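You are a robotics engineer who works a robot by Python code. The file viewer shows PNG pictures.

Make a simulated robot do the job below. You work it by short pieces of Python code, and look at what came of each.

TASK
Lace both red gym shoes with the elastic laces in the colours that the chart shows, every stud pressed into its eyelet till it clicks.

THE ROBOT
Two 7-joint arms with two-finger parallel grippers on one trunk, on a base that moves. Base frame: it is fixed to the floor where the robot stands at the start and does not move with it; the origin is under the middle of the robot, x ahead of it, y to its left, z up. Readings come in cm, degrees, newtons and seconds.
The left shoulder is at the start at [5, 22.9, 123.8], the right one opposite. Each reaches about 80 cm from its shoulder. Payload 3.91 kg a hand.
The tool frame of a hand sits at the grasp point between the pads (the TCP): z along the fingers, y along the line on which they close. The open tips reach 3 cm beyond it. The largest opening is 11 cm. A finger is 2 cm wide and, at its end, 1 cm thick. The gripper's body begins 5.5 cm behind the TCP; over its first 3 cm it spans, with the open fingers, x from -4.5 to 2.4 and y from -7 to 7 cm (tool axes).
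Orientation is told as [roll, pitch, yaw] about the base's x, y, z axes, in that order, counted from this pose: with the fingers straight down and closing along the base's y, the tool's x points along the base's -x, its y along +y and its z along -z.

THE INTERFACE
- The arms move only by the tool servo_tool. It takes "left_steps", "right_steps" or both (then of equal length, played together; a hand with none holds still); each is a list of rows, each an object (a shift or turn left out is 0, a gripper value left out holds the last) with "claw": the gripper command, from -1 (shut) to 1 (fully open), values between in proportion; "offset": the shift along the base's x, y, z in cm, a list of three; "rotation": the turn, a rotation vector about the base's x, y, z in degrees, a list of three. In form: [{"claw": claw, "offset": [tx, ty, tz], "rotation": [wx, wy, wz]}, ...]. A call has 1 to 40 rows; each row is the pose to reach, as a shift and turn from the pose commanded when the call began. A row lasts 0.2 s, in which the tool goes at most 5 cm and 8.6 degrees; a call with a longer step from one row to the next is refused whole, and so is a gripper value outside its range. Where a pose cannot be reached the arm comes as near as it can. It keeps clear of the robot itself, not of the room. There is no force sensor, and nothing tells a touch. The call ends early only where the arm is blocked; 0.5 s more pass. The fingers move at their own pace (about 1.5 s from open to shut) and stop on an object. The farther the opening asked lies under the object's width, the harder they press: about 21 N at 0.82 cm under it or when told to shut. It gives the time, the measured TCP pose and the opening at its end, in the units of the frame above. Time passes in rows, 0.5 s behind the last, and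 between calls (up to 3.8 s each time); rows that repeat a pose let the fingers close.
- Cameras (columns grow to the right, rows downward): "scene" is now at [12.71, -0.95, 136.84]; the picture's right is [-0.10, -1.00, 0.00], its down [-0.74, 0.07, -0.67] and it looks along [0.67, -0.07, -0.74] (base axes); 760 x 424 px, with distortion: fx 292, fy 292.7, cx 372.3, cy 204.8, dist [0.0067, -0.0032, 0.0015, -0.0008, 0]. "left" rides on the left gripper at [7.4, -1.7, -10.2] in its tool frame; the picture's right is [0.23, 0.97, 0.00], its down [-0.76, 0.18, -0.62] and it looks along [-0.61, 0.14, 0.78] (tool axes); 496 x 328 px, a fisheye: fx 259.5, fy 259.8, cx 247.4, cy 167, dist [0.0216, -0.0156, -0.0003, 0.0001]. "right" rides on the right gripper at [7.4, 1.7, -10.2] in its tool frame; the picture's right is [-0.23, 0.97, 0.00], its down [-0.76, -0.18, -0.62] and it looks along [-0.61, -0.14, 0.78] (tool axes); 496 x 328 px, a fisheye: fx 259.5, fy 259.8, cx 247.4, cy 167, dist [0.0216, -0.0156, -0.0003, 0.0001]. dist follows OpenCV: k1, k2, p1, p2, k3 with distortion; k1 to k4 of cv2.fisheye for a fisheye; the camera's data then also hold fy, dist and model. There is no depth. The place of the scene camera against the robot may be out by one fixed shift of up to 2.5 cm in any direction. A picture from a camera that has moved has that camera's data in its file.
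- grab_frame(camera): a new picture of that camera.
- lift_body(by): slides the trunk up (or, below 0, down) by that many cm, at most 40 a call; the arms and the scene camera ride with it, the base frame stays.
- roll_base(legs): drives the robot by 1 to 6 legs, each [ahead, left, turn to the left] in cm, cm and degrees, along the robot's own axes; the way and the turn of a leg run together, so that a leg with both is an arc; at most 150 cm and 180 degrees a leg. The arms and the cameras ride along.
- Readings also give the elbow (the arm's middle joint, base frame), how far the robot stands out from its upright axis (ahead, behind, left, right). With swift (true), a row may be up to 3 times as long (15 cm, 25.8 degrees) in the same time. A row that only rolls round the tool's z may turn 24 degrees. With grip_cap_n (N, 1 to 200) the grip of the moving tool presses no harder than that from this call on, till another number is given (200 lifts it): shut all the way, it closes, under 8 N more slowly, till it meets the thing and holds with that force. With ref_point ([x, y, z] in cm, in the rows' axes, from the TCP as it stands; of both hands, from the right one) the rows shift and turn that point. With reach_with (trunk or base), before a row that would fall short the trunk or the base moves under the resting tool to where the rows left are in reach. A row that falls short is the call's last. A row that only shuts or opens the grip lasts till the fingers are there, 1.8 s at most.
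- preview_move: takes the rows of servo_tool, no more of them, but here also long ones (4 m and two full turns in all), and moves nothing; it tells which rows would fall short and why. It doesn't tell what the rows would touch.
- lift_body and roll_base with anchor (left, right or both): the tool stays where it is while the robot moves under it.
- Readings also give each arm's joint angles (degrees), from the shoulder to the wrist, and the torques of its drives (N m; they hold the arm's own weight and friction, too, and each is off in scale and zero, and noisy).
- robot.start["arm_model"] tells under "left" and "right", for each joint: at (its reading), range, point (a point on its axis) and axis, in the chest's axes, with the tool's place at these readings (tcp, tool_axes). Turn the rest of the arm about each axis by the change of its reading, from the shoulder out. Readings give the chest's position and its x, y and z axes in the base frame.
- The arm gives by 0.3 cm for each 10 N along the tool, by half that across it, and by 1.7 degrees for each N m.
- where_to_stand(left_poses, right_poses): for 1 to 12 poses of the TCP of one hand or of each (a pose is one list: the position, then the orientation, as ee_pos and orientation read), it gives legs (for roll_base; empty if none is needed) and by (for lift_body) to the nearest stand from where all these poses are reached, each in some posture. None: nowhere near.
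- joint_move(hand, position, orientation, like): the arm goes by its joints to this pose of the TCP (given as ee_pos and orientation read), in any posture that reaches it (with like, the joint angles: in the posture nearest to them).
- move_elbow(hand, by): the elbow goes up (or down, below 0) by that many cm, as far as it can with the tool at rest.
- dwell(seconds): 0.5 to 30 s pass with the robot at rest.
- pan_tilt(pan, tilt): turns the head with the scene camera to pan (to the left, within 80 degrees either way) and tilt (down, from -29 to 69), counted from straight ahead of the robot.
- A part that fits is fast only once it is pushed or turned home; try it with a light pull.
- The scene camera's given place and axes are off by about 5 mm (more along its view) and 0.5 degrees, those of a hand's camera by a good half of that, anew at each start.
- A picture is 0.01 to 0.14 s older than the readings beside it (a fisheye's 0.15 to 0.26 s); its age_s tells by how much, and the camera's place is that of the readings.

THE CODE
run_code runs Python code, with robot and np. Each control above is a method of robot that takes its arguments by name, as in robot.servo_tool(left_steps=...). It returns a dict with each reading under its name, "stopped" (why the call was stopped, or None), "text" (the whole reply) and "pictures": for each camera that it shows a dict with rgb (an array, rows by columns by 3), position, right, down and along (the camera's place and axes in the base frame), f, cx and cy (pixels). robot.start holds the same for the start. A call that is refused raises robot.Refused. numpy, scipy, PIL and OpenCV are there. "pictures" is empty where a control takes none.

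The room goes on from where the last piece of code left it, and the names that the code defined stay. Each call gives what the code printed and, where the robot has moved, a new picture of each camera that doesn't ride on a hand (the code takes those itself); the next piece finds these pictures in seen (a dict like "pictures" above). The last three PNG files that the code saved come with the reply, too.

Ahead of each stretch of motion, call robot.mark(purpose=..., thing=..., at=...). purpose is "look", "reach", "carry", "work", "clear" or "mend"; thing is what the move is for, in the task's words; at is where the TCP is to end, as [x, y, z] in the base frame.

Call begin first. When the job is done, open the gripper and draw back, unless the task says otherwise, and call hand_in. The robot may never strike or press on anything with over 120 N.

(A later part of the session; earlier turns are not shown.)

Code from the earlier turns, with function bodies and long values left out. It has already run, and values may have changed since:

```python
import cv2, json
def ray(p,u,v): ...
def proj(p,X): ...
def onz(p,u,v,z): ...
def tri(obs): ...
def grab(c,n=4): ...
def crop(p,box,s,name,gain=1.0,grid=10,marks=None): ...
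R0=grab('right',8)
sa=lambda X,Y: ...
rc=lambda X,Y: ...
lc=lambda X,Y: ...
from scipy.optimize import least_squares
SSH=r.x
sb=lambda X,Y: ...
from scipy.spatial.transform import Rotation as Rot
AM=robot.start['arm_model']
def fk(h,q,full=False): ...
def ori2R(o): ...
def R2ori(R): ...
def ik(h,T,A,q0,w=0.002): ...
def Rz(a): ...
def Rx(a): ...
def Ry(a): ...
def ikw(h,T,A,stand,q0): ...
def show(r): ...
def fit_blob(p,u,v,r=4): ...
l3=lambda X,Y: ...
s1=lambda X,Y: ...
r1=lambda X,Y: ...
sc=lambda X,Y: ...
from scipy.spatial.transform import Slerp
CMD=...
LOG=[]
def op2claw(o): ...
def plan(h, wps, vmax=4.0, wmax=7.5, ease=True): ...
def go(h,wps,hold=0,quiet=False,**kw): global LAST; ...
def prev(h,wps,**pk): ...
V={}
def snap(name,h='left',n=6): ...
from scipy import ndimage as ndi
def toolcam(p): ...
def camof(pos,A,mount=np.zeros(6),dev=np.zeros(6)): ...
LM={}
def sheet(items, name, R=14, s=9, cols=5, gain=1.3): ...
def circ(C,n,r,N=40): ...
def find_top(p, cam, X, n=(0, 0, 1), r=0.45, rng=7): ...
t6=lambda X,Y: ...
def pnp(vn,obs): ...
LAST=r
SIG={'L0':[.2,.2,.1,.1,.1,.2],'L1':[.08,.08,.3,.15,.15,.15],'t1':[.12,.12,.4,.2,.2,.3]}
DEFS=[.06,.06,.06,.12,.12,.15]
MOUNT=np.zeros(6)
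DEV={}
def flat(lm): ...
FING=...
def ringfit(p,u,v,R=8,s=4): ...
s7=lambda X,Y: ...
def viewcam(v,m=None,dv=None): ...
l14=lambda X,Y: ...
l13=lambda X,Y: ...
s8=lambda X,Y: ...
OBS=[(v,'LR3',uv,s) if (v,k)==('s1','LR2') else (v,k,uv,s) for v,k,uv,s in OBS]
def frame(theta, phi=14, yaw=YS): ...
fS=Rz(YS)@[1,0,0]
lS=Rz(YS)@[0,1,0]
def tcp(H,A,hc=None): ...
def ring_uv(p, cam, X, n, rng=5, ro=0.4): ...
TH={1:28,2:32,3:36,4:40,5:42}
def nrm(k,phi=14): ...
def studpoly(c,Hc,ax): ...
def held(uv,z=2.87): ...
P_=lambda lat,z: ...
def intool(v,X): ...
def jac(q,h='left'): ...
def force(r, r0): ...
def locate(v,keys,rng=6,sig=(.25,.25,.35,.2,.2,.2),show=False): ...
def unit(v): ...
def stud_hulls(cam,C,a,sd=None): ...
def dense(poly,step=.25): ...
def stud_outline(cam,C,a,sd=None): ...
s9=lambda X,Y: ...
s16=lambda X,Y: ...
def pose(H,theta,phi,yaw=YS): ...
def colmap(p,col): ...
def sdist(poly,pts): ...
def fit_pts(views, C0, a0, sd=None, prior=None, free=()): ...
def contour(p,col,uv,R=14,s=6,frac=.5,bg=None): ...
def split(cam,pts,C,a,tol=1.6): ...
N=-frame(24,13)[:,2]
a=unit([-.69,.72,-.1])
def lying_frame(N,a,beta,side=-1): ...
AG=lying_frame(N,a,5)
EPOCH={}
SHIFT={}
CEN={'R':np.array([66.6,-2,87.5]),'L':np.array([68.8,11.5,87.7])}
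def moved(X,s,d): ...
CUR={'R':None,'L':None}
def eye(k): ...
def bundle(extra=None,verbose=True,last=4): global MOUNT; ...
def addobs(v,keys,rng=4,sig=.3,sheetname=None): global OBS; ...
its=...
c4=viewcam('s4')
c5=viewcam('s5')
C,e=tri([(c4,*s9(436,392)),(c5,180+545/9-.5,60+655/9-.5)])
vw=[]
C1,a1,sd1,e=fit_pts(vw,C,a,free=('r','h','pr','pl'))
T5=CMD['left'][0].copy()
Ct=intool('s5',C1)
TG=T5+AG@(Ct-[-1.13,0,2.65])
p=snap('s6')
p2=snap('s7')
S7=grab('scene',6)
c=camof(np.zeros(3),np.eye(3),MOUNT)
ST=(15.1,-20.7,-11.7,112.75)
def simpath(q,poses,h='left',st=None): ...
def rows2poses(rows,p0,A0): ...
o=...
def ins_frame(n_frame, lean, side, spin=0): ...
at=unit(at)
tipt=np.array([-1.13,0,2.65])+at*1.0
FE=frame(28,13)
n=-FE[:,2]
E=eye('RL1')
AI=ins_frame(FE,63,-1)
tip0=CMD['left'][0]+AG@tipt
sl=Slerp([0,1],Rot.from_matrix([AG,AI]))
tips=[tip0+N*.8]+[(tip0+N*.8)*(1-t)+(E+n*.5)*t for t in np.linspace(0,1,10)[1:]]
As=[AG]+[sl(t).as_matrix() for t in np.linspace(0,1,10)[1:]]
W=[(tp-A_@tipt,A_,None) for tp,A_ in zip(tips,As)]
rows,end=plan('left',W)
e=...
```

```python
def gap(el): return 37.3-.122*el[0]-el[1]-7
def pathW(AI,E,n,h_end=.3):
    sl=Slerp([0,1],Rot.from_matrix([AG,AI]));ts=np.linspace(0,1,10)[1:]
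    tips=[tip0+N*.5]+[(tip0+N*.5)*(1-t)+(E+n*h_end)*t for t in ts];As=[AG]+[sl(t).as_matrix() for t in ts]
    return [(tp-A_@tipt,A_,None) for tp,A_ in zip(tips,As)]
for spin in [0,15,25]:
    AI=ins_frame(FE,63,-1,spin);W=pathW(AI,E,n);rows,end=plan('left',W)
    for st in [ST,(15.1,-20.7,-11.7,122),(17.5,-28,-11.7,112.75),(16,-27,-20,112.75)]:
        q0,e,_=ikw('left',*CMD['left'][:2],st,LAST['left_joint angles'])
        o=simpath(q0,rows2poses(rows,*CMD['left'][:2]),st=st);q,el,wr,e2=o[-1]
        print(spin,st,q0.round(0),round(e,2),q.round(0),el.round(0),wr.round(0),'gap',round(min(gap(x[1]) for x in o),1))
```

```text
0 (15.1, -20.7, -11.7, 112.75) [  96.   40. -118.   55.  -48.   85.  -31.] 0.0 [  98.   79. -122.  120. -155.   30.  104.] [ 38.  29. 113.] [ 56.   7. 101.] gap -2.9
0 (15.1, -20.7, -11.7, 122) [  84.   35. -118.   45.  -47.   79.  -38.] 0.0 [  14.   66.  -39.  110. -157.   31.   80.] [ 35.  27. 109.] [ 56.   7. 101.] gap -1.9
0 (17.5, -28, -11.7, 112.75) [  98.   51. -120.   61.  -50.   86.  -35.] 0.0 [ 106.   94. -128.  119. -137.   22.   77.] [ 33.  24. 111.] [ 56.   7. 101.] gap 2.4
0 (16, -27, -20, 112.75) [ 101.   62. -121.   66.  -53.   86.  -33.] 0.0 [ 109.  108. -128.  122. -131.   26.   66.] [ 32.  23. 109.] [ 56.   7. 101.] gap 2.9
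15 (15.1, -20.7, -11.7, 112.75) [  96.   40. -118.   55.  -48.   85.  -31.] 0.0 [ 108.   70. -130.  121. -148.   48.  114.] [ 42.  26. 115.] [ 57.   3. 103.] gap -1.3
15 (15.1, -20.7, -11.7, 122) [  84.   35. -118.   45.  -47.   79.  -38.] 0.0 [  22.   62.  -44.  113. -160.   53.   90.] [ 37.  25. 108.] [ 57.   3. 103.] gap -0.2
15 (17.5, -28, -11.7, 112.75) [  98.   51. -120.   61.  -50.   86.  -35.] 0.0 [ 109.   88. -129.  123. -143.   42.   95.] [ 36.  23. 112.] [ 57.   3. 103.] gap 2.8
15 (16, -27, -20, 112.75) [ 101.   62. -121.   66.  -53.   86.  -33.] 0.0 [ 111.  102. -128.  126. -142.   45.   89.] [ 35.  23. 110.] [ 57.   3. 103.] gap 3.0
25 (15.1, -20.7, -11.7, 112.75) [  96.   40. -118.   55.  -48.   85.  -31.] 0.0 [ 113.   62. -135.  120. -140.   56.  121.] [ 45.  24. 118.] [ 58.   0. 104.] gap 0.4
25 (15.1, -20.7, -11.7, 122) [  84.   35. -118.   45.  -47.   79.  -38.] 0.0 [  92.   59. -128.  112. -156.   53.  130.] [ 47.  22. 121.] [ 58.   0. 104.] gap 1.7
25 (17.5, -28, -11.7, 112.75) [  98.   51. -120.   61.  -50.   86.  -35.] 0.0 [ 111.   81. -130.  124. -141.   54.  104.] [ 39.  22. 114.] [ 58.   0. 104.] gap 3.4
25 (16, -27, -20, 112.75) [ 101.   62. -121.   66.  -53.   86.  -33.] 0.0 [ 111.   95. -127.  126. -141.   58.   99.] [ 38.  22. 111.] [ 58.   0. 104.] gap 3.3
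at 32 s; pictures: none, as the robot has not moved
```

```python
def chk(name,T,A_,st,q0):
    q,e,pts=ikw('left',T,A_,st,q0);print('  ',name,q.round(0),round(e,2),pts[3].round(0),pts[5].round(0),'gap',round(gap(pts[3]),1))
for st in [(18,-30.5,-11.7,112.75),(17,-30,-17,112.75)]:
    print(st)
    for k in ['A5L','B5L','B1L','A1L']: chk(k,*pose(LM[k],-10,0,-8),st,[110,20,-130,100,-70,55,-15])
    for k,th in [('LL1',20),('LL5',25),('RL2',30),('RL5',35)]: chk(k,*pose(LM[k],th,13),st,[100,50,-118,70,-50,80,-70])
    for k in ['LR1','LR5','RR2','RR5']:
        F=frame(-25,14);C_=LM[k]+fS*1.5
        for az in (0,40):
            A_=lying_frame(-F[:,2],Rz(az)@F[:,1],5);chk(k+' lying %d'%az,C_-A_@[-1.13,0,2.65],A_,st,[110,30,-130,70,-70,90,40])
        A_=ins_frame(frame(-TH[int(k[2])],13),63,-1);chk(k+' ins',LM[k]-A_@[-1.5,0,2.7],A_,st,[115,50,-135,110,-120,70,110])
    AI=ins_frame(FE,63,-1,0);W=pathW(AI,E,n);rows,end=plan('left',W)
    q0,e,_=ikw('left',*CMD['left'][:2],st,LAST['left_joint angles'])
    o=simpath(q0,rows2poses(rows,*CMD['left'][:2]),st=st);q,el,wr,e2=o[-1]
    print('  now',q0.round(0),round(e,2),q.round(0),el.round(0),wr.round(0),'gap',round(min(gap(x[1]) for x in o),1))
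```

```text
(18, -30.5, -11.7, 112.75)
   A5L [ 115.   31. -144.  124.  -93.   55.   -3.] 0.0 [ 55.   1. 123.] [ 56. -21. 102.] gap 23.0
   B5L [ 112.   13. -136.  115.  -83.   55.    4.] 0.0 [ 57.  -9. 123.] [ 54. -31. 102.] gap 32.9
   B1L [ 102.   11. -133.   75.  -71.   64.  -31.] 0.0 [ 58. -11. 118.] [ 71. -33. 102.] gap 34.2
   A1L [ 106.   24. -137.   84.  -74.   61.  -37.] 0.0 [ 57.  -3. 119.] [ 72. -23. 102.] gap 26.8
   LL1 [  95.   58. -120.   38.  -53.   95. -109.] 0.0 [ 50.  12. 113.] [ 79.  20. 107.] gap 12.2
   LL5 [ 105.   77. -119.   63.  -59.   96. -101.] 0.0 [ 42.  18. 114.] [ 71.  23. 108.] gap 6.8
   RL2 [ 100.   68. -118.   73.  -49.   83.  -87.] 0.0 [ 46.  16. 114.] [ 75.  10. 106.] gap 9.1
   RL5 [ 102.   80. -117.   86.  -50.   84.  -85.] 0.0 [ 41.  19. 113.] [ 69.  12. 106.] gap 6.3
   LR1 lying 0 [ 107.   44. -140.   66.  -81.   86.   15.] 0.0 [ 54.   7. 118.] [ 80.  -1. 105.] gap 17.2
   LR1 lying 40 [ 108.   46. -141.   66.  -79.   85.   48.] 0.0 [ 53.   7. 118.] [ 80.   0. 106.] gap 16.4
   LR1 ins [ 105.   98. -128.  119. -160.   41.   43.] 0.0 [ 32.  22. 111.] [ 56.   6. 101.] gap 4.8
   LR5 lying 0 [ 119.   58. -144.   90.  -88.   90.   25.] 0.0 [ 49.  13. 120.] [ 72.  -0. 106.] gap 11.7
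   LR5 lying 40 [ 121.   60. -144.   89.  -87.   89.   58.] 0.0 [ 48.  14. 120.] [ 72.   1. 107.] gap 10.9
   LR5 ins [ 135.  133. -144.  134. -161.   54.   -3.] 0.15 [20. 17. 97.] [ 47.   6. 101.] gap 11.3
   RR2 lying 0 [ 109.   36. -136.   81.  -76.   90.   35.] 0.0 [ 55.   3. 120.] [ 76. -14. 106.] gap 21.0
   RR2 lying 40 [ 112.   38. -138.   82.  -74.   87.   68.] 0.0 [ 55.   4. 121.] [ 76. -13. 106.] gap 20.1
   RR2 ins [ 116.   73. -144.  135. -161.   70.   67.] 1.39 [ 43.  18. 116.] [ 52.  -8. 102.] gap 7.5
   RR5 lying 0 [ 116.   43. -138.   98.  -78.   90.   44.] 0.0 [ 53.   6. 122.] [ 70. -13. 107.] gap 17.5
   RR5 lying 40 [ 119.   45. -140.   99.  -77.   88.   76.] 0.0 [ 52.   7. 122.] [ 70. -12. 108.] gap 16.6
   RR5 ins [ 113.   69. -144.  141. -161.   84.   64.] 3.57 [ 45.  16. 116.] [ 49. -10. 102.] gap 8.4
  now [  98.   53. -120.   60.  -51.   87.  -38.] 0.0 [ 105.   98. -126.  118. -126.   20.   63.] [ 32.  22. 111.] [ 56.   7. 101.] gap 4.8
(17, -30, -17, 112.75)
   A5L [ 115.   40. -144.  126.  -96.   59.   -2.] 0.0 [ 56.   2. 122.] [ 56. -21. 102.] gap 21.7
   B5L [ 113.   18. -139.  117.  -84.   54.    6.] 0.0 [ 58. -10. 123.] [ 54. -31. 102.] gap 33.1
   B1L [ 104.   17. -135.   79.  -71.   63.  -29.] 0.0 [ 59. -11. 118.] [ 71. -33. 102.] gap 34.0
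   A1L [ 108.   30. -140.   87.  -75.   60.  -35.] 0.0 [ 58.  -3. 120.] [ 72. -23. 102.] gap 26.6
   LL1 [  97.   66. -121.   42.  -54.   95. -108.] 0.0 [ 50.  13. 113.] [ 79.  20. 107.] gap 11.6
   LL5 [ 105.   85. -116.   65.  -62.   98. -100.] 0.0 [ 42.  19. 113.] [ 71.  23. 108.] gap 6.7
   RL2 [ 101.   75. -118.   76.  -51.   84.  -86.] 0.0 [ 46.  16. 114.] [ 75.  10. 106.] gap 8.8
   RL5 [ 103.   88. -116.   88.  -52.   85.  -84.] 0.0 [ 41.  19. 113.] [ 69.  12. 106.] gap 6.3
   LR1 lying 0 [ 110.   51. -143.   69.  -82.   87.   16.] 0.0 [ 54.   7. 118.] [ 80.  -1. 105.] gap 16.6
   LR1 lying 40 [ 112.   53. -143.   69.  -81.   86.   49.] 0.0 [ 53.   8. 118.] [ 80.   0. 106.] gap 15.8
   LR1 ins [  97.  105. -121.  121. -161.   40.   42.] 0.0 [ 32.  21. 111.] [ 56.   6. 101.] gap 5.2
   LR5 lying 0 [ 122.   67. -144.   92.  -93.   93.   26.] 0.0 [ 48.  14. 118.] [ 72.  -0. 106.] gap 10.7
   LR5 lying 40 [ 123.   70. -143.   92.  -92.   94.   58.] 0.0 [ 47.  15. 118.] [ 72.   1. 107.] gap 9.9
   LR5 ins [ 130.  138. -137.  135. -161.   52.   -4.] 0.02 [19. 16. 97.] [ 47.   5. 101.] gap 12.1
   RR2 lying 0 [ 112.   43. -139.   84.  -77.   90.   37.] 0.0 [ 56.   3. 120.] [ 76. -14. 106.] gap 20.4
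   RR2 lying 40 [ 114.   45. -141.   85.  -75.   88.   70.] 0.0 [ 55.   4. 121.] [ 76. -13. 106.] gap 19.5
   RR2 ins [ 118.   84. -144.  137. -161.   70.   60.] 1.58 [ 42.  18. 113.] [ 53.  -8. 103.] gap 6.7
   RR5 lying 0 [ 119.   50. -141.  100.  -80.   91.   45.] 0.0 [ 53.   7. 121.] [ 70. -13. 107.] gap 16.8
   RR5 lying 40 [ 121.   53. -143.  101.  -79.   90.   78.] 0.0 [ 52.   8. 122.] [ 70. -12. 108.] gap 15.8
   RR5 ins [ 114.   78. -144.  141. -161.   85.   60.] 4.33 [ 45.  17. 114.] [ 50. -10. 102.] gap 7.9
  now [ 100.   61. -121.   63.  -53.   87.  -37.] 0.0 [ 106.  107. -125.  119. -122.   22.   57.] [ 31.  21. 110.] [ 56.   7. 101.] gap 5.2
at 32 s; pictures: none, as the robot has not moved
```

```python
def shoemask(p):
    a=cv2.GaussianBlur(p['rgb'],(3,3),0).astype(float)+2;R,G,B=a[...,0],a[...,1],a[...,2]
    # sure background: wood (table, board), which is yellowish brown
    wood=((G-B)/(G+B)>.07)&((R-G)/(R+G)<.17)&((R-G)/(R+G)>-.02)
    return ndi.binary_erosion(wood,iterations=1)
gx,gy,gz=np.meshgrid(np.arange(48,84,.3),np.arange(-10,21,.3),np.arange(84,97,.25),indexing='ij');G3=np.stack([gx,gy,gz],-1).reshape(-1,3)
keep=np.ones(len(G3),bool)
V['R0']=R0;R0_=R0
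for v in ['S0','S1','L0','L1','t1','s1','s2','s4','s5']:
    p=V[v];cam=viewcam(v);m=shoemask(p);idx=np.nonzero(keep)[0]
    front=((G3[idx]-cam['position'])@cam['along'])>1;idx=idx[front]
    uv=proj(cam,G3[idx]).round().astype(int);ok=(uv[:,0]>=0)&(uv[:,0]<m.shape[1])&(uv[:,1]>=0)&(uv[:,1]<m.shape[0])
    keep[idx[ok][m[uv[ok,1],uv[ok,0]]]]=False
K3=keep.reshape(gx.shape)
hm=np.where(K3.any(2),84+.25*(K3.shape[2]-1-np.argmax(K3[:,:,::-1],2)),np.nan)
xs=np.arange(48,84,.3);ys=np.arange(-10,21,.3)
print('     ',' '.join('%4.1f'%y for y in ys[::4]))
for i in range(0,len(xs),5): print('%5.1f'%xs[i],' '.join('%4.1f'%z if z==z else '   .' for z in hm[i,::4]))
c1=viewcam('s1');c2=viewcam('s2')
print('bulge',tri([(c1,*l3(1108,300)),(c2,390,61),(c4,*l3(1163,228))]),'heel',tri([(c1,*l3(1238,410)),(c2,421,96),(c4,*l3(1292,345))]),'tongue',tri([(c1,*l3(1075,335)),(c4,*l3(1138,300))]))
```

```text
-10.0 -8.8 -7.6 -6.4 -5.2 -4.0 -2.8 -1.6 -0.4  0.8  2.0  3.2  4.4  5.6  6.8  8.0  9.2 10.4 11.6 12.8 14.0 15.2 16.4 17.6 18.8 20.0
 48.0    .    .    .    .    .    .    .    .    .    .    .    .    .    . 96.8 96.8 96.8 96.8 96.8 95.8    .    .    .    . 96.8 96.8
 49.5    .    .    .    .    .    . 96.8 96.0    .    .    .    .    .    . 96.8 96.8 96.8 96.8 96.8 96.0    .    .    .    . 96.8 96.8
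 51.0    .    .    .    .    .    . 96.8 96.8 96.8 96.5 94.0    .    .    . 96.8 96.8 96.8 96.8 96.8 96.5 92.5    .    .    . 96.8 96.8
 52.5    .    .    .    .    .    . 96.8 96.8 96.8 96.8 94.2 89.0    . 96.8 96.8 96.8 96.8 96.8 96.8 96.0 92.8 88.5    .    . 96.8 96.8
 54.0    .    .    .    .    .    . 96.8 96.8 96.8 96.8 95.2 88.5    . 96.8 96.8 96.8 96.8 96.8 96.8 96.0 93.2 89.5    .    . 96.8 96.8
 55.5    .    .    .    .    . 96.8 96.8 96.8 96.8 96.8 94.2 86.0 96.5 96.5 96.8 96.8 96.8 96.8 96.8 95.2 93.0 89.8    .    . 96.8 96.8
 57.0    .    .    .    .    . 96.8 91.0 96.8 96.8 96.2 92.8 85.8 94.8 96.8 96.8 96.8 96.8 96.8 96.2 94.2 92.8 90.0 85.8    . 96.8 96.8
 58.5    .    .    .    .    . 87.5 92.2 96.8 96.8 95.0 88.0 85.2 96.8 96.2 96.8 96.8 96.8 96.8 95.8 93.2 92.2 89.8 86.5    . 96.8 96.8
 60.0    .    .    .    . 93.0 91.0 93.5 96.8 96.8 93.8 87.8    . 96.0 95.8 96.8 96.8 96.8 96.8 95.2 93.2 91.5 89.2 86.8 96.8 96.8 96.8
 61.5    .    .    .    . 87.8 92.5 94.8 96.8 96.8 89.8 87.2    . 95.8 95.2 96.8 96.8 96.8 96.2 94.5 92.8 90.5 88.2 86.2 96.8 96.8 96.8
 63.0    .    .    .    . 90.5 92.5 95.5 93.5 96.8 88.2 85.5    . 95.2 94.5 96.8 96.8 96.8 95.5 94.0 92.0 89.0 88.2 85.8 96.8 96.8 96.8
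 64.5    .    .    .    . 92.8 90.2 94.2 96.8 96.2 87.0 84.0    . 94.5 94.0 96.8 96.8 96.2 94.5 93.0 91.5 89.0 87.5 85.8 96.8 96.8 96.8
 66.0    .    .    .    . 92.5 91.0 90.2 94.2 95.8 86.8    .    . 92.8 93.0 96.0 96.0 95.2 94.2 92.5 90.8 88.8 86.5 96.8 96.8 96.8 96.8
 67.5    .    .    . 84.5 91.2 90.8 89.8 88.8 89.5 86.0    .    . 90.5 92.2 92.0 96.8 94.5 96.8 96.8 96.8 88.2 96.8 96.8 96.8 96.8 96.8
 69.0    .    .    . 85.0 87.8 90.2 89.2 88.2 87.2 85.8    .    .    . 91.8 91.0 90.8 96.8 96.8 96.8 96.8 96.8 96.8 96.8 96.8 96.8 96.8
 70.5    .    .    . 85.5 88.0 90.0 88.8 87.5 86.8 85.5    .    .    . 90.8 90.8 90.0 89.5 96.8 96.8 96.8 96.8 96.8 96.8 96.8 96.8 96.8
 72.0    .    .    . 85.8 88.5 89.2 88.2 87.0 86.0 84.8    .    .    . 89.2 90.2 89.8 89.0 88.5 96.8 96.8 96.8 96.8 96.8 96.8 96.8 96.8
 73.5    .    .    . 86.0 88.2 88.5 87.8 86.8 85.5 84.2    .    .    . 87.8 89.8 89.2 88.5 88.0 87.2 96.8 96.8 96.8 96.8 96.8 96.8 96.8
 75.0    .    .    . 85.8 87.2 87.5 87.0 86.0 84.8    .    .    .    . 86.2 87.2 87.0 88.2 87.2 86.8 86.0 96.8 96.8 96.8 96.8 96.8 96.8
 76.5    .    .    . 85.0 86.0 86.5 86.2 85.2 84.2 96.8 96.8 96.8    . 84.2 87.2 86.5 86.5 87.0 86.2 85.5 84.2 96.8 96.8 96.8 96.8 96.8
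 78.0 96.8    .    .    . 85.0 85.2 85.2 84.2    . 96.8 96.8 96.8 96.8    . 85.2 87.0 86.5 86.0 85.8 84.8    .    . 96.8 96.8 96.8 96.8
 79.5 95.8    .    .    .    .    .    .    .    . 96.8 96.8 96.8 96.8 96.8    . 85.8 85.8 85.5 85.0    .    .    .    . 96.8 96.8 96.8
 81.0 93.8    .    .    .    .    .    .    .    .    . 96.8 96.8 96.8 96.5    .    . 84.5 84.2    .    .    .    .    .    . 96.8 96.8
 82.5    .    .    .    .    .    .    .    .    .    .    .    . 96.0 95.8 95.8    .    .    .    .    .    .    .    .    .    . 96.8
bulge (array([59.65, -3.12, 87.82]), [0.1, 0.28, 0.37]) heel (array([55.24, -1.02, 89.56]), [0.24, 0.14, 0.1]) tongue (array([59.33, -0.96, 86.49]), [0.32, 0.32])
at 32 s; pictures: none, as the robot has not moved
```

```python
Tl=CMD['left'][0]+N*.5-lS*.2
robot.mark(purpose='carry',thing='green lace, left stud',at=Tl.tolist())
go('left',[(Tl,AG,None)])
r=robot.roll_base(legs=[[4.3,-8.9,0]],anchor='left');show(r);LAST=r
r=robot.dwell(seconds=.5);LAST=r
p=snap('s8');cam=viewcam('s8');S8=grab('scene',6)
crop(p,(180,60,340,180),9,'a.png',1.5,marks=np.vstack([proj(cam,[eye(s+'%d'%i) for i in range(1,5) for s in['RR','RL']])]));crop(p,(0,0,496,328),2,'b.png',1.5,grid=20,marks=proj(cam,[LM[k] for k in ['A3R','A3L','A5R','A5L']]))
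```

```text
t 32.7 rows 1 stop None pos [74.05, -1.35, 89.57] err [-0.05 -0.09 -0.08] [-0.21  0.09  0.13] open 0.73 q [96.2, 39.8, -117.9, 54.2, -47.3, 85.9, -30.9] chest z 112.63
stopped None
time 35.4
left_ee_pos [74.1, -1.33, 89.7]
left_orientation [26.7, 1.0, 131.5]
left_opening 0.73
left_joint angles [97.7, 51.9, -118.5, 58.0, -51.3, 89.0, -37.9]
left_joint torques [13.58, -0.87, 4.89, -0.81, 0.29, 0.16, 0.05]
left_elbow [51.79, 9.85, 114.54]
right_ee_pos [49.99, -65.63, 101.33]
right_orientation [0.0, 0.0, -11.7]
robot x, y, heading [17.97, -30.4, -11.7]
chest position [17.59, -30.24, 112.74]
trunk travel left (down, up) [-34.6, 15.7]
at 36 s; pictures: scene, a.png, b.png
```

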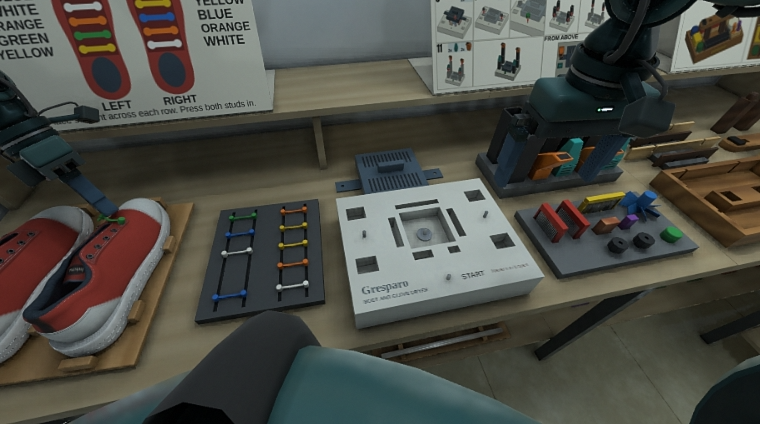

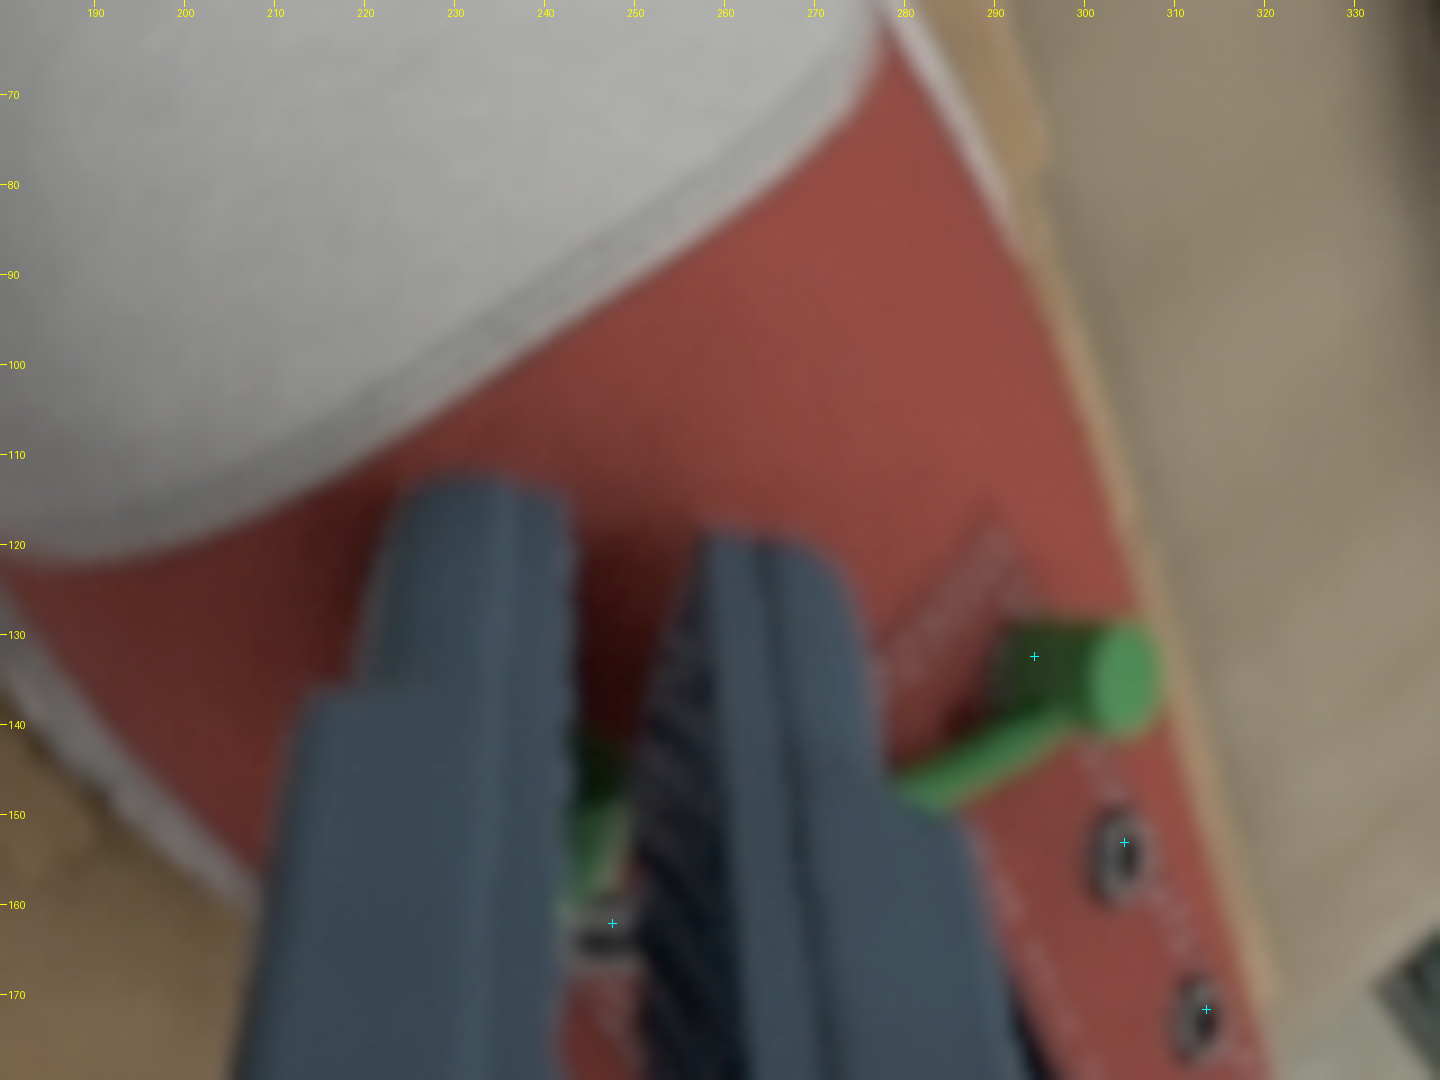

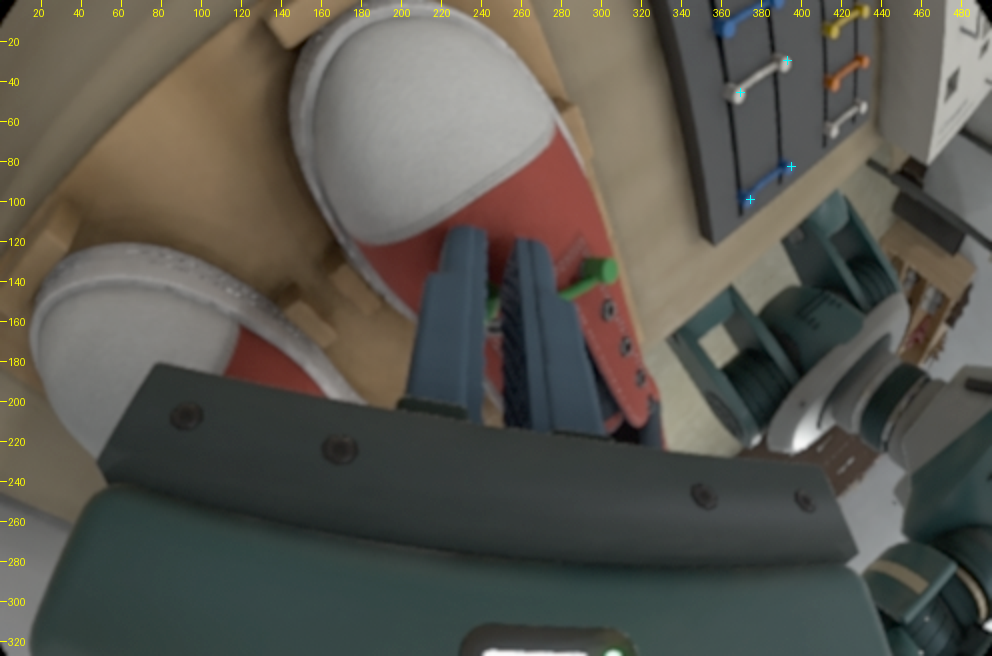

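```python
ST=(17.6,-30.25,-11.7,112.75)
locate('s8',['RR2','RR3','RR4'],rng=2) if 0 else None
tip0=CMD['left'][0]+AG@tipt
AI=ins_frame(FE,62,-1,4)
sl=Slerp([0,1],Rot.from_matrix([AG,AI]));ts=np.linspace(0,1,7)[1:]
W=[((tip0*(1-t)+(E+n*.35)*t)+n*.25*np.sin(np.pi*t)-sl(t).as_matrix()@tipt,sl(t).as_matrix(),None,.8) for t in ts]
rows,end=plan('left',W)
o=simpath(LAST['left_joint angles'],rows2poses(rows,*CMD['left'][:2]))
for q,el,wr,e in o[::3]+o[-1:]: print(q.round(0),el.round(0),wr.round(0),round(e,2),'gap',round(gap(el),1))
prev('left',W)
robot.mark(purpose='look',thing='red gym shoes',at=CMD['left'][0].tolist())
robot.pan_tilt(pan=28,tilt=40)
robot.mark(purpose='carry',thing='green lace, left stud',at=W[-1][0].tolist())
r=go('left',W,hold=2);print(r['left_elbow'],gap(r['left_elbow']))
p=snap('s9');cam=viewcam('s9');S9=grab('scene',6)
c=camof(np.zeros(3),np.eye(3),MOUNT);o=stud_outline(c,[-1.13,0,2.65],at)
crop(p,(190,90,350,210),9,'a.png',1.5,marks=np.vstack([proj(cam,[eye(s+'%d'%i) for i in range(1,4) for s in['RR','RL']]),proj(c,[[-1.13,0,2.65],tipt])]));crop(p,(0,0,496,328),2,'b.png',1.5,grid=20)
u,v=proj(S9,E)[0].astype(int);crop(S9,(u-45,v-35,u+45,v+35),12,'c.png',1.4)
```

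```text
[  99.   55. -118.   63.  -52.   85.  -34.] [ 51.  11. 115.] [ 79.   5. 107.] 0.0 gap 12.8
[ 102.   64. -118.   74.  -54.   74.  -25.] [ 47.  15. 115.] [ 75.   7. 107.] 0.0 gap 9.7
[ 104.   73. -119.   85.  -58.   62.  -14.] [ 43.  18. 114.] [ 71.   9. 107.] 0.0 gap 7.4
[ 106.   81. -120.   95.  -66.   50.   -2.] [ 40.  20. 114.] [ 67.   9. 106.] 0.0 gap 5.9
[ 107.   88. -121.  105.  -79.   38.   15.] [ 36.  21. 113.] [ 63.   9. 105.] 0.0 gap 5.0
[ 105.   94. -122.  113. -104.   29.   42.] [ 34.  22. 112.] [ 59.   8. 103.] 0.0 gap 4.7
[ 105.   96. -125.  118. -129.   26.   70.] [ 32.  22. 111.] [ 56.   6. 102.] 0.0 gap 4.6
every row is in reach
t 42.2 rows 20 stop None pos [70.25, 0.97, 90.19] err [ 0.01  0.12 -0.  ] [-0.14 -0.14 -0.07] open 0.69 q [100.5, 95.3, -120.8, 118.3, -129.5, 25.3, 70.6] chest z 112.74
[32.66, 21.86, 111.34] 4.455480000000001
at 42 s; pictures: scene, a.png, b.png, c.png
```

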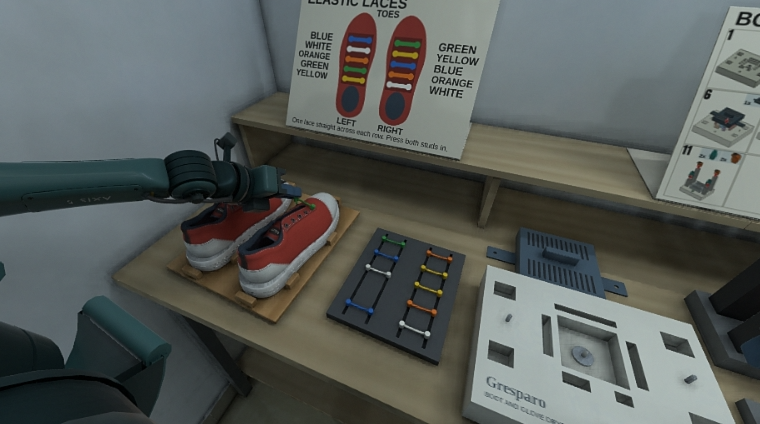

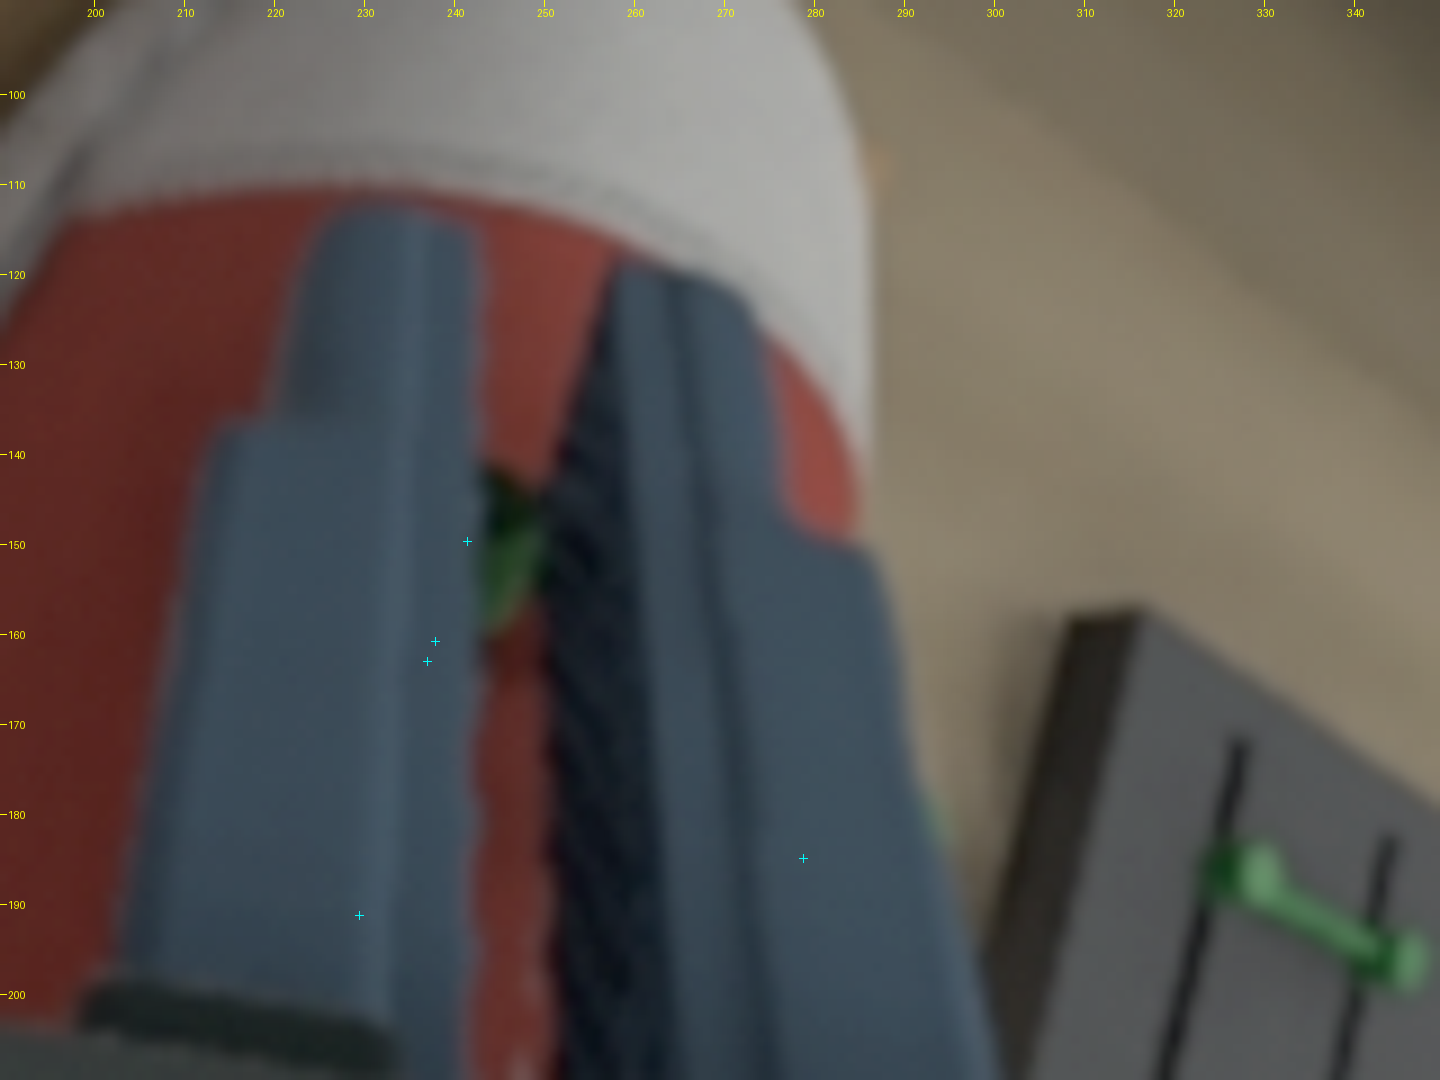

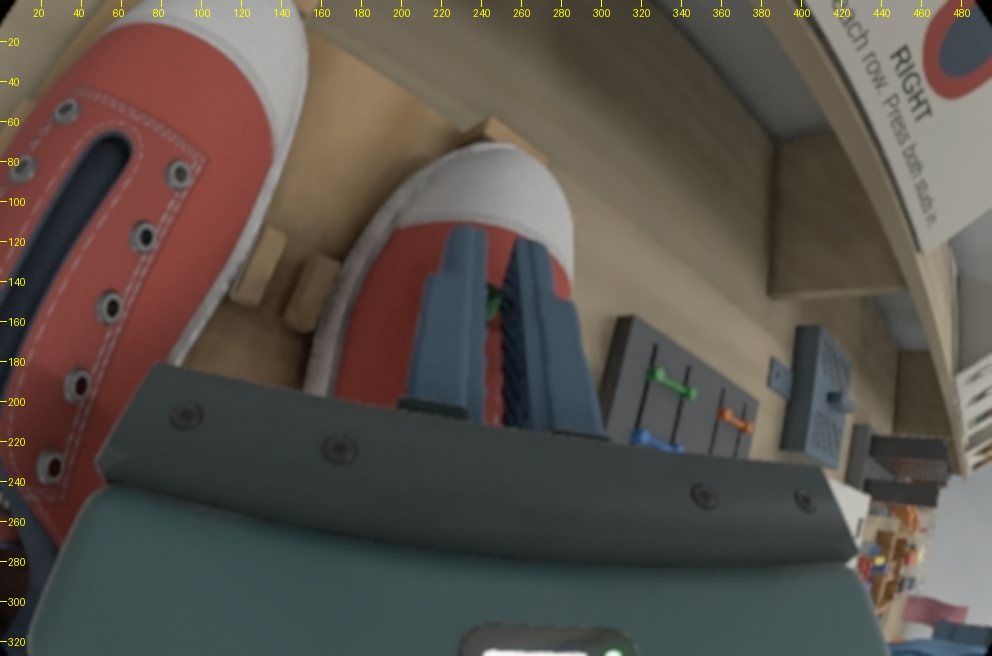

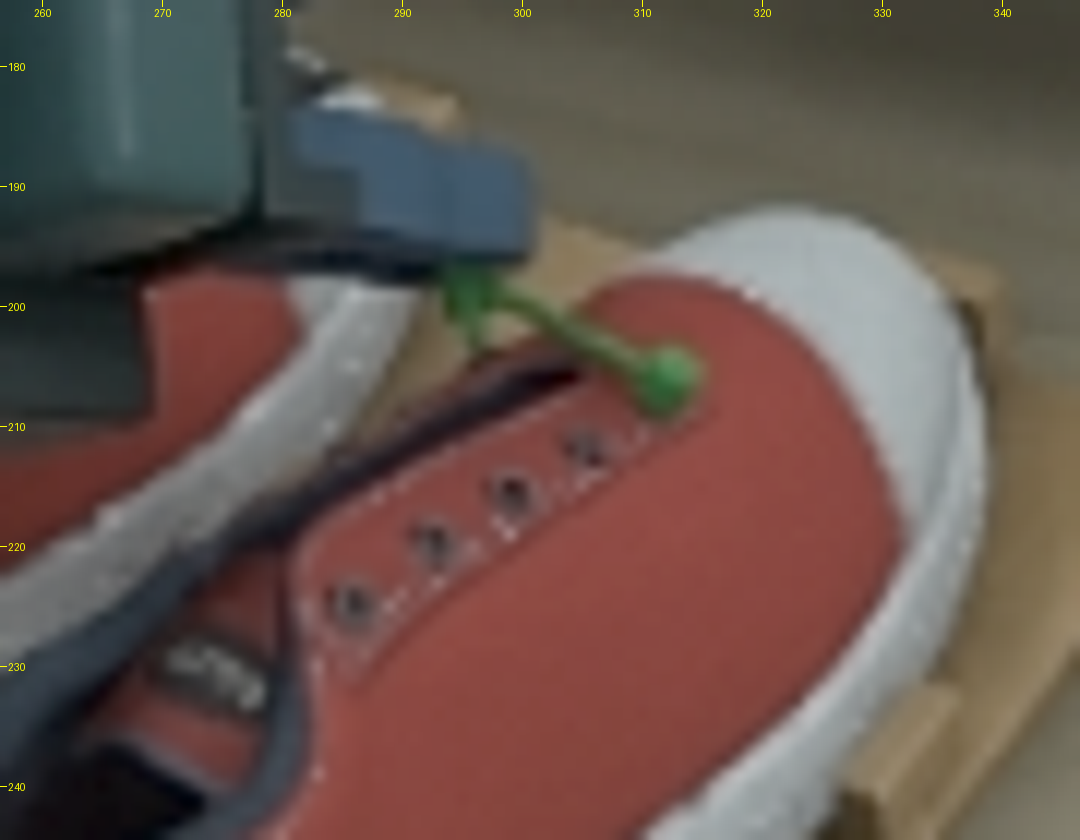

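```python
def addscene(name,p,keys,guess=None,rng=3):
    V[name]=p;SIG[name]=[2,2,2,.8,.8,.8];EPOCH[name]=dict(CUR)
    if guess is not None: DEV[name]=np.array(guess,float)
hd=Rz(-11.7)@SSH
S9c=dict(S9);S9c['position']=S9['position']+hd
addscene('S9',S9c,[],DEV['S1'].copy())
cam=viewcam('S9');ks=['A1L','A1R','A2L','A2R','A3L','A3R','A5L','A5R','B1L','B1R','B2L','B3R','B4L','B5L','B5R']
crop(S9,(270,180,470,345),7,'a.png',1.3,marks=proj(cam,[LM[k] for k in ks]+[eye('RR%d'%i) for i in range(1,6)]))
cam=viewcam('s9');crop(V['s9'],(0,30,130,260),5,'b.png',1.3,marks=proj(cam,[eye(k) for k in['LR1','LR2','LR3','LR4','LR5','LL1','LL2']]))
```

```text
at 42 s; pictures: a.png, b.png
```

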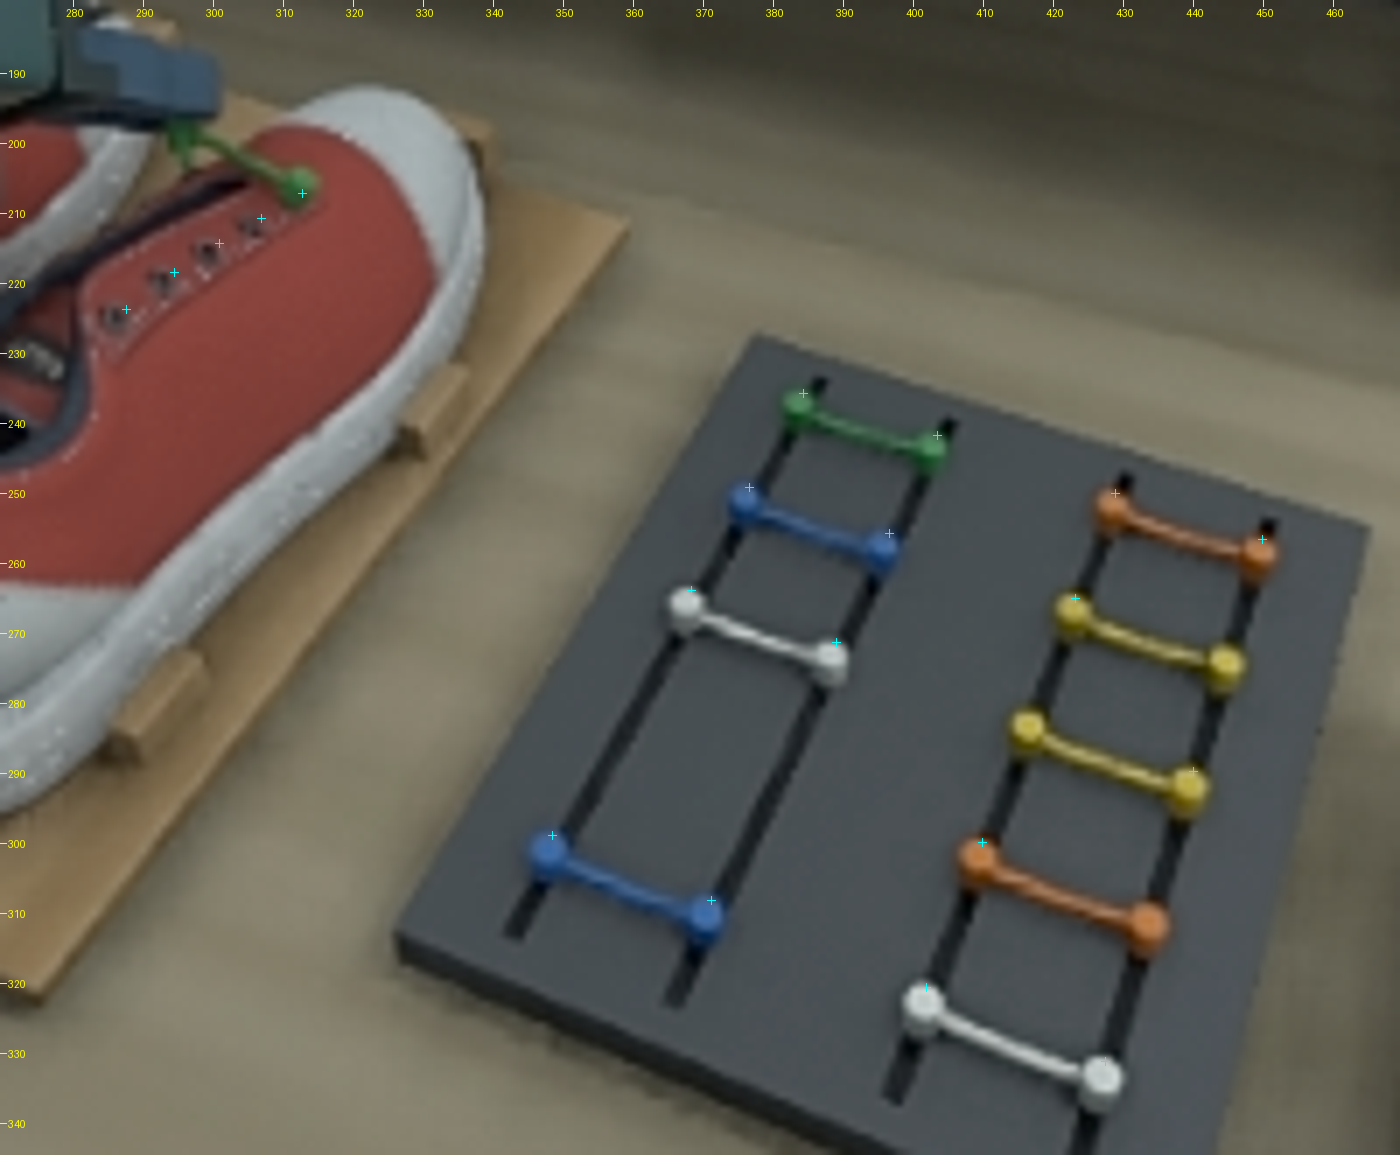

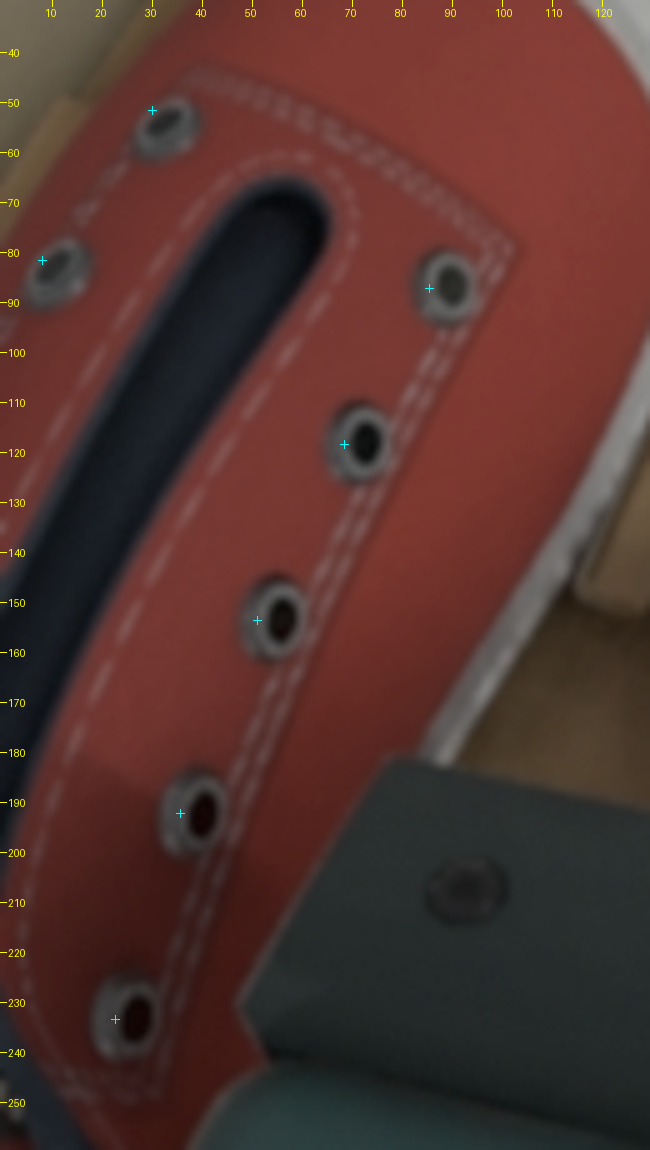

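```python
SHIFT['R2']=SHIFT['R1'].copy();CUR['R']='R2'
EPOCH['S9']=dict(CUR)
s7b=lambda X,Y:(270+X/7-.5,180+Y/7-.5)
for k,xy in {'A1L':(798,403),'A1R':(932,446),'A2L':(745,498),'A2R':(884,545),'A3L':(686,601),'A3R':(831,656),'A5L':(548,847),'A5R':(707,913),'B1L':(1112,504),'B1R':(1259,550),'B2L':(1073,609),'B2R':(1226,661),'B3L':(1028,724),'B3R':(1190,783),'B4L':(978,853),'B4R':(1149,921),'B5L':(923,998),'B5R':(1102,1074),'RR2':(252,228),'RR3':(208,253),'RR4':(163,282),'RR5':(116,317)}.items(): OBS.append(('S9',k,np.array(s7b(*xy)),.3))
SIG['s9']=[.15,.15,.15,.15,.15,.2];SIG['s8']=SIG['s9']
its=addobs('s9',['LR1','LR2','LR3','LR4','LR5','LL1','LL2'],rng=5,sig=.5)+addobs('s9',['A1L','A1R'],rng=3,sig=.5)
CUR['R']='R1';its+=addobs('s8',['RR2','RR3','RR4'],rng=2.5,sig=.4)+addobs('s8',['A3R','A3L','A5R','A5L'],rng=3,sig=.5);CUR['R']='R2'
sheet(its,'a.png',R=9,s=10,cols=6,gain=1.5)
bundle(flat)
E=eye('RL1');print(E,'eyelet in tool',intool('s9',E),'tip',tipt,'n in tool',AI.T@n)
for s in ['LR','LL']:
    for i in range(1,6): print(s,i,LM[s+str(i)])
cam=viewcam('S9');d=DEV['s9'];Aw=Rot.from_rotvec(np.radians(d[3:])).as_matrix()@AI;Cw=CMD['left'][0]+d[:3]+Aw@[-1.13,0,2.65]
sheet([(S9,'scene',proj(cam,Cw)[0],stud_outline(cam,Cw,Aw@at)+[proj(cam,circ(E,n,.4))]),(V['s9'],'hand',(245,150),stud_outline(c,[-1.13,0,2.65],at))],'b.png',R=13,s=22,cols=2,gain=1.5)
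```

```text
mount [ 0.11 -0.04 -0.08 -0.17  0.27 -0.7 ] rms 0.39 {'R1': array([ 0.11, -0.18,  0.01,  0.03,  0.  , -0.42]), 'R2': array([ 0.07, -0.04,  0.01,  0.03,  0.01, -0.41])}
s5 [ 0.01 -0.07 -0.   -0.04  0.    0.01] maxres 0.49
s8 [ 0.11 -0.12  0.   -0.02 -0.01  0.07] maxres 0.45
s9 [ 0.    0.15  0.01  0.07 -0.02  0.08] maxres 0.34
S9 [ 0.23  0.58  0.13 -0.19 -0.21  0.12] maxres 0.31
[70.71 -0.68 86.78] eyelet in tool [-2.43  0.02  2.97] tip [-2.12  0.    2.81] n in tool [ 0.88  0.   -0.47]
LR 1 [72.16  9.14 86.72]
LR 2 [70.28  9.44 87.1 ]
LR 3 [68.42  9.73 87.46]
LR 4 [66.53 10.03 87.85]
LR 5 [64.65 10.35 88.21]
LL 1 [72.83 12.83 86.73]
LL 2 [70.93 13.14 87.31]
LL 3 [68.98 13.45 87.98]
LL 4 [67.17 13.79 88.51]
LL 5 [65.26 14.09 88.78]
at 42 s; pictures: a.png, b.png
```

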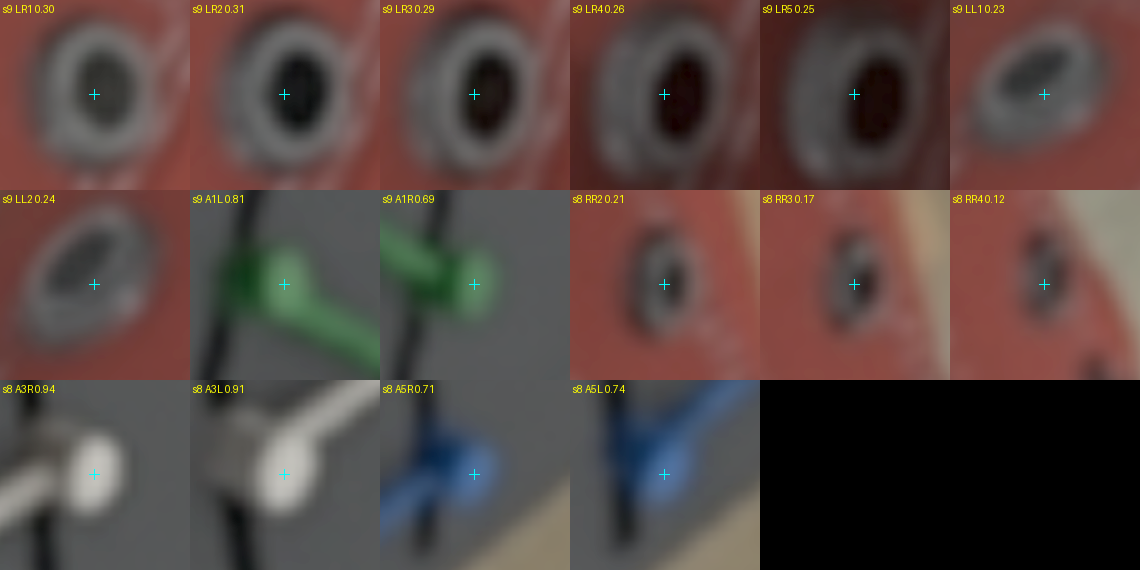

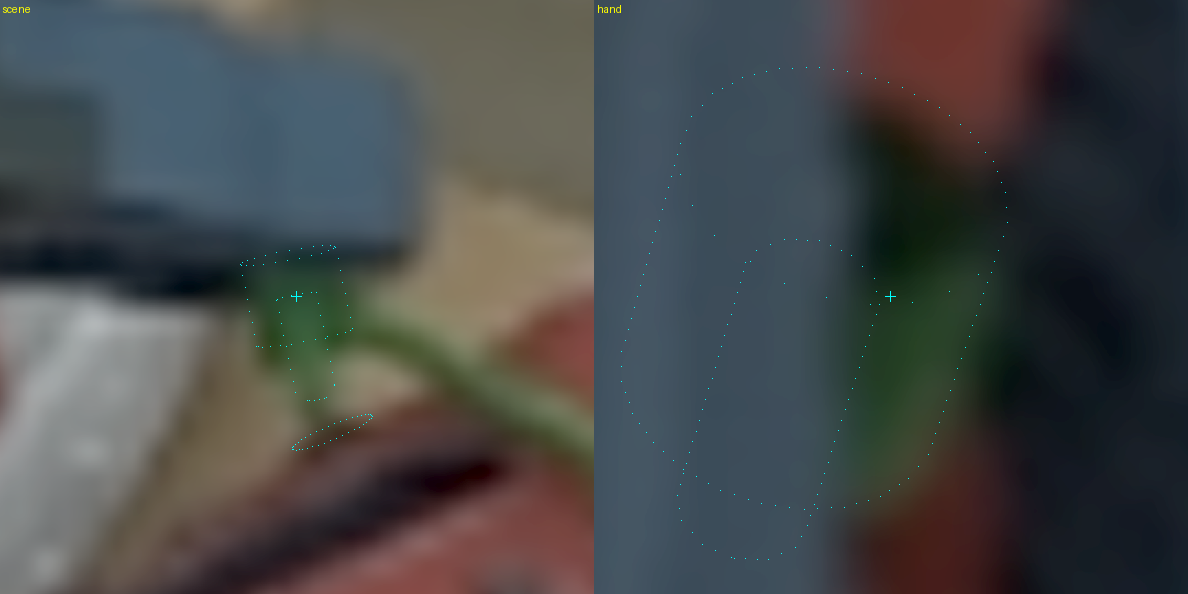

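```python
r0=LAST;T0=CMD['left'][0].copy();hh=FE[:,1]
robot.mark(purpose='work',thing='green lace, left stud',at=(T0-n*.9).tolist())
its=[];camS=viewcam('S9')
for i,(dn,dh) in enumerate([(.3,0),(.55,.08)]):
    r=go('left',[(T0-n*dn+hh*dh,AI,None)],hold=2,quiet=True)
    v='u%d'%i;snap(v);Sx=grab('scene',6);locate(v,['LR1','LR2','LR3','LR4','LR5','LL1'],rng=5)
    F=AI@force(r,r0);print(dn,'F n',(F@-n).round(1),'F',F,'open',r['left_opening'],'eyelet in tool',intool(v,E))
    its+=[(Sx,'scene %s'%dn,proj(camS,E+n*.5)[0]),(V[v],v,(245,150))]
sheet(its,'b.png',R=13,s=20,cols=2,gain=1.5)
```

```text
0.3 F n 4.3 F [ 2.18 -1.9  -4.68] open 0.69 eyelet in tool [-2.29  0.04  2.95]
0.55 F n 5.2 F [-2.21 -2.5  -4.09] open 0.69 eyelet in tool [-2.16  0.06  2.84]
at 44 s; pictures: scene, b.png
```

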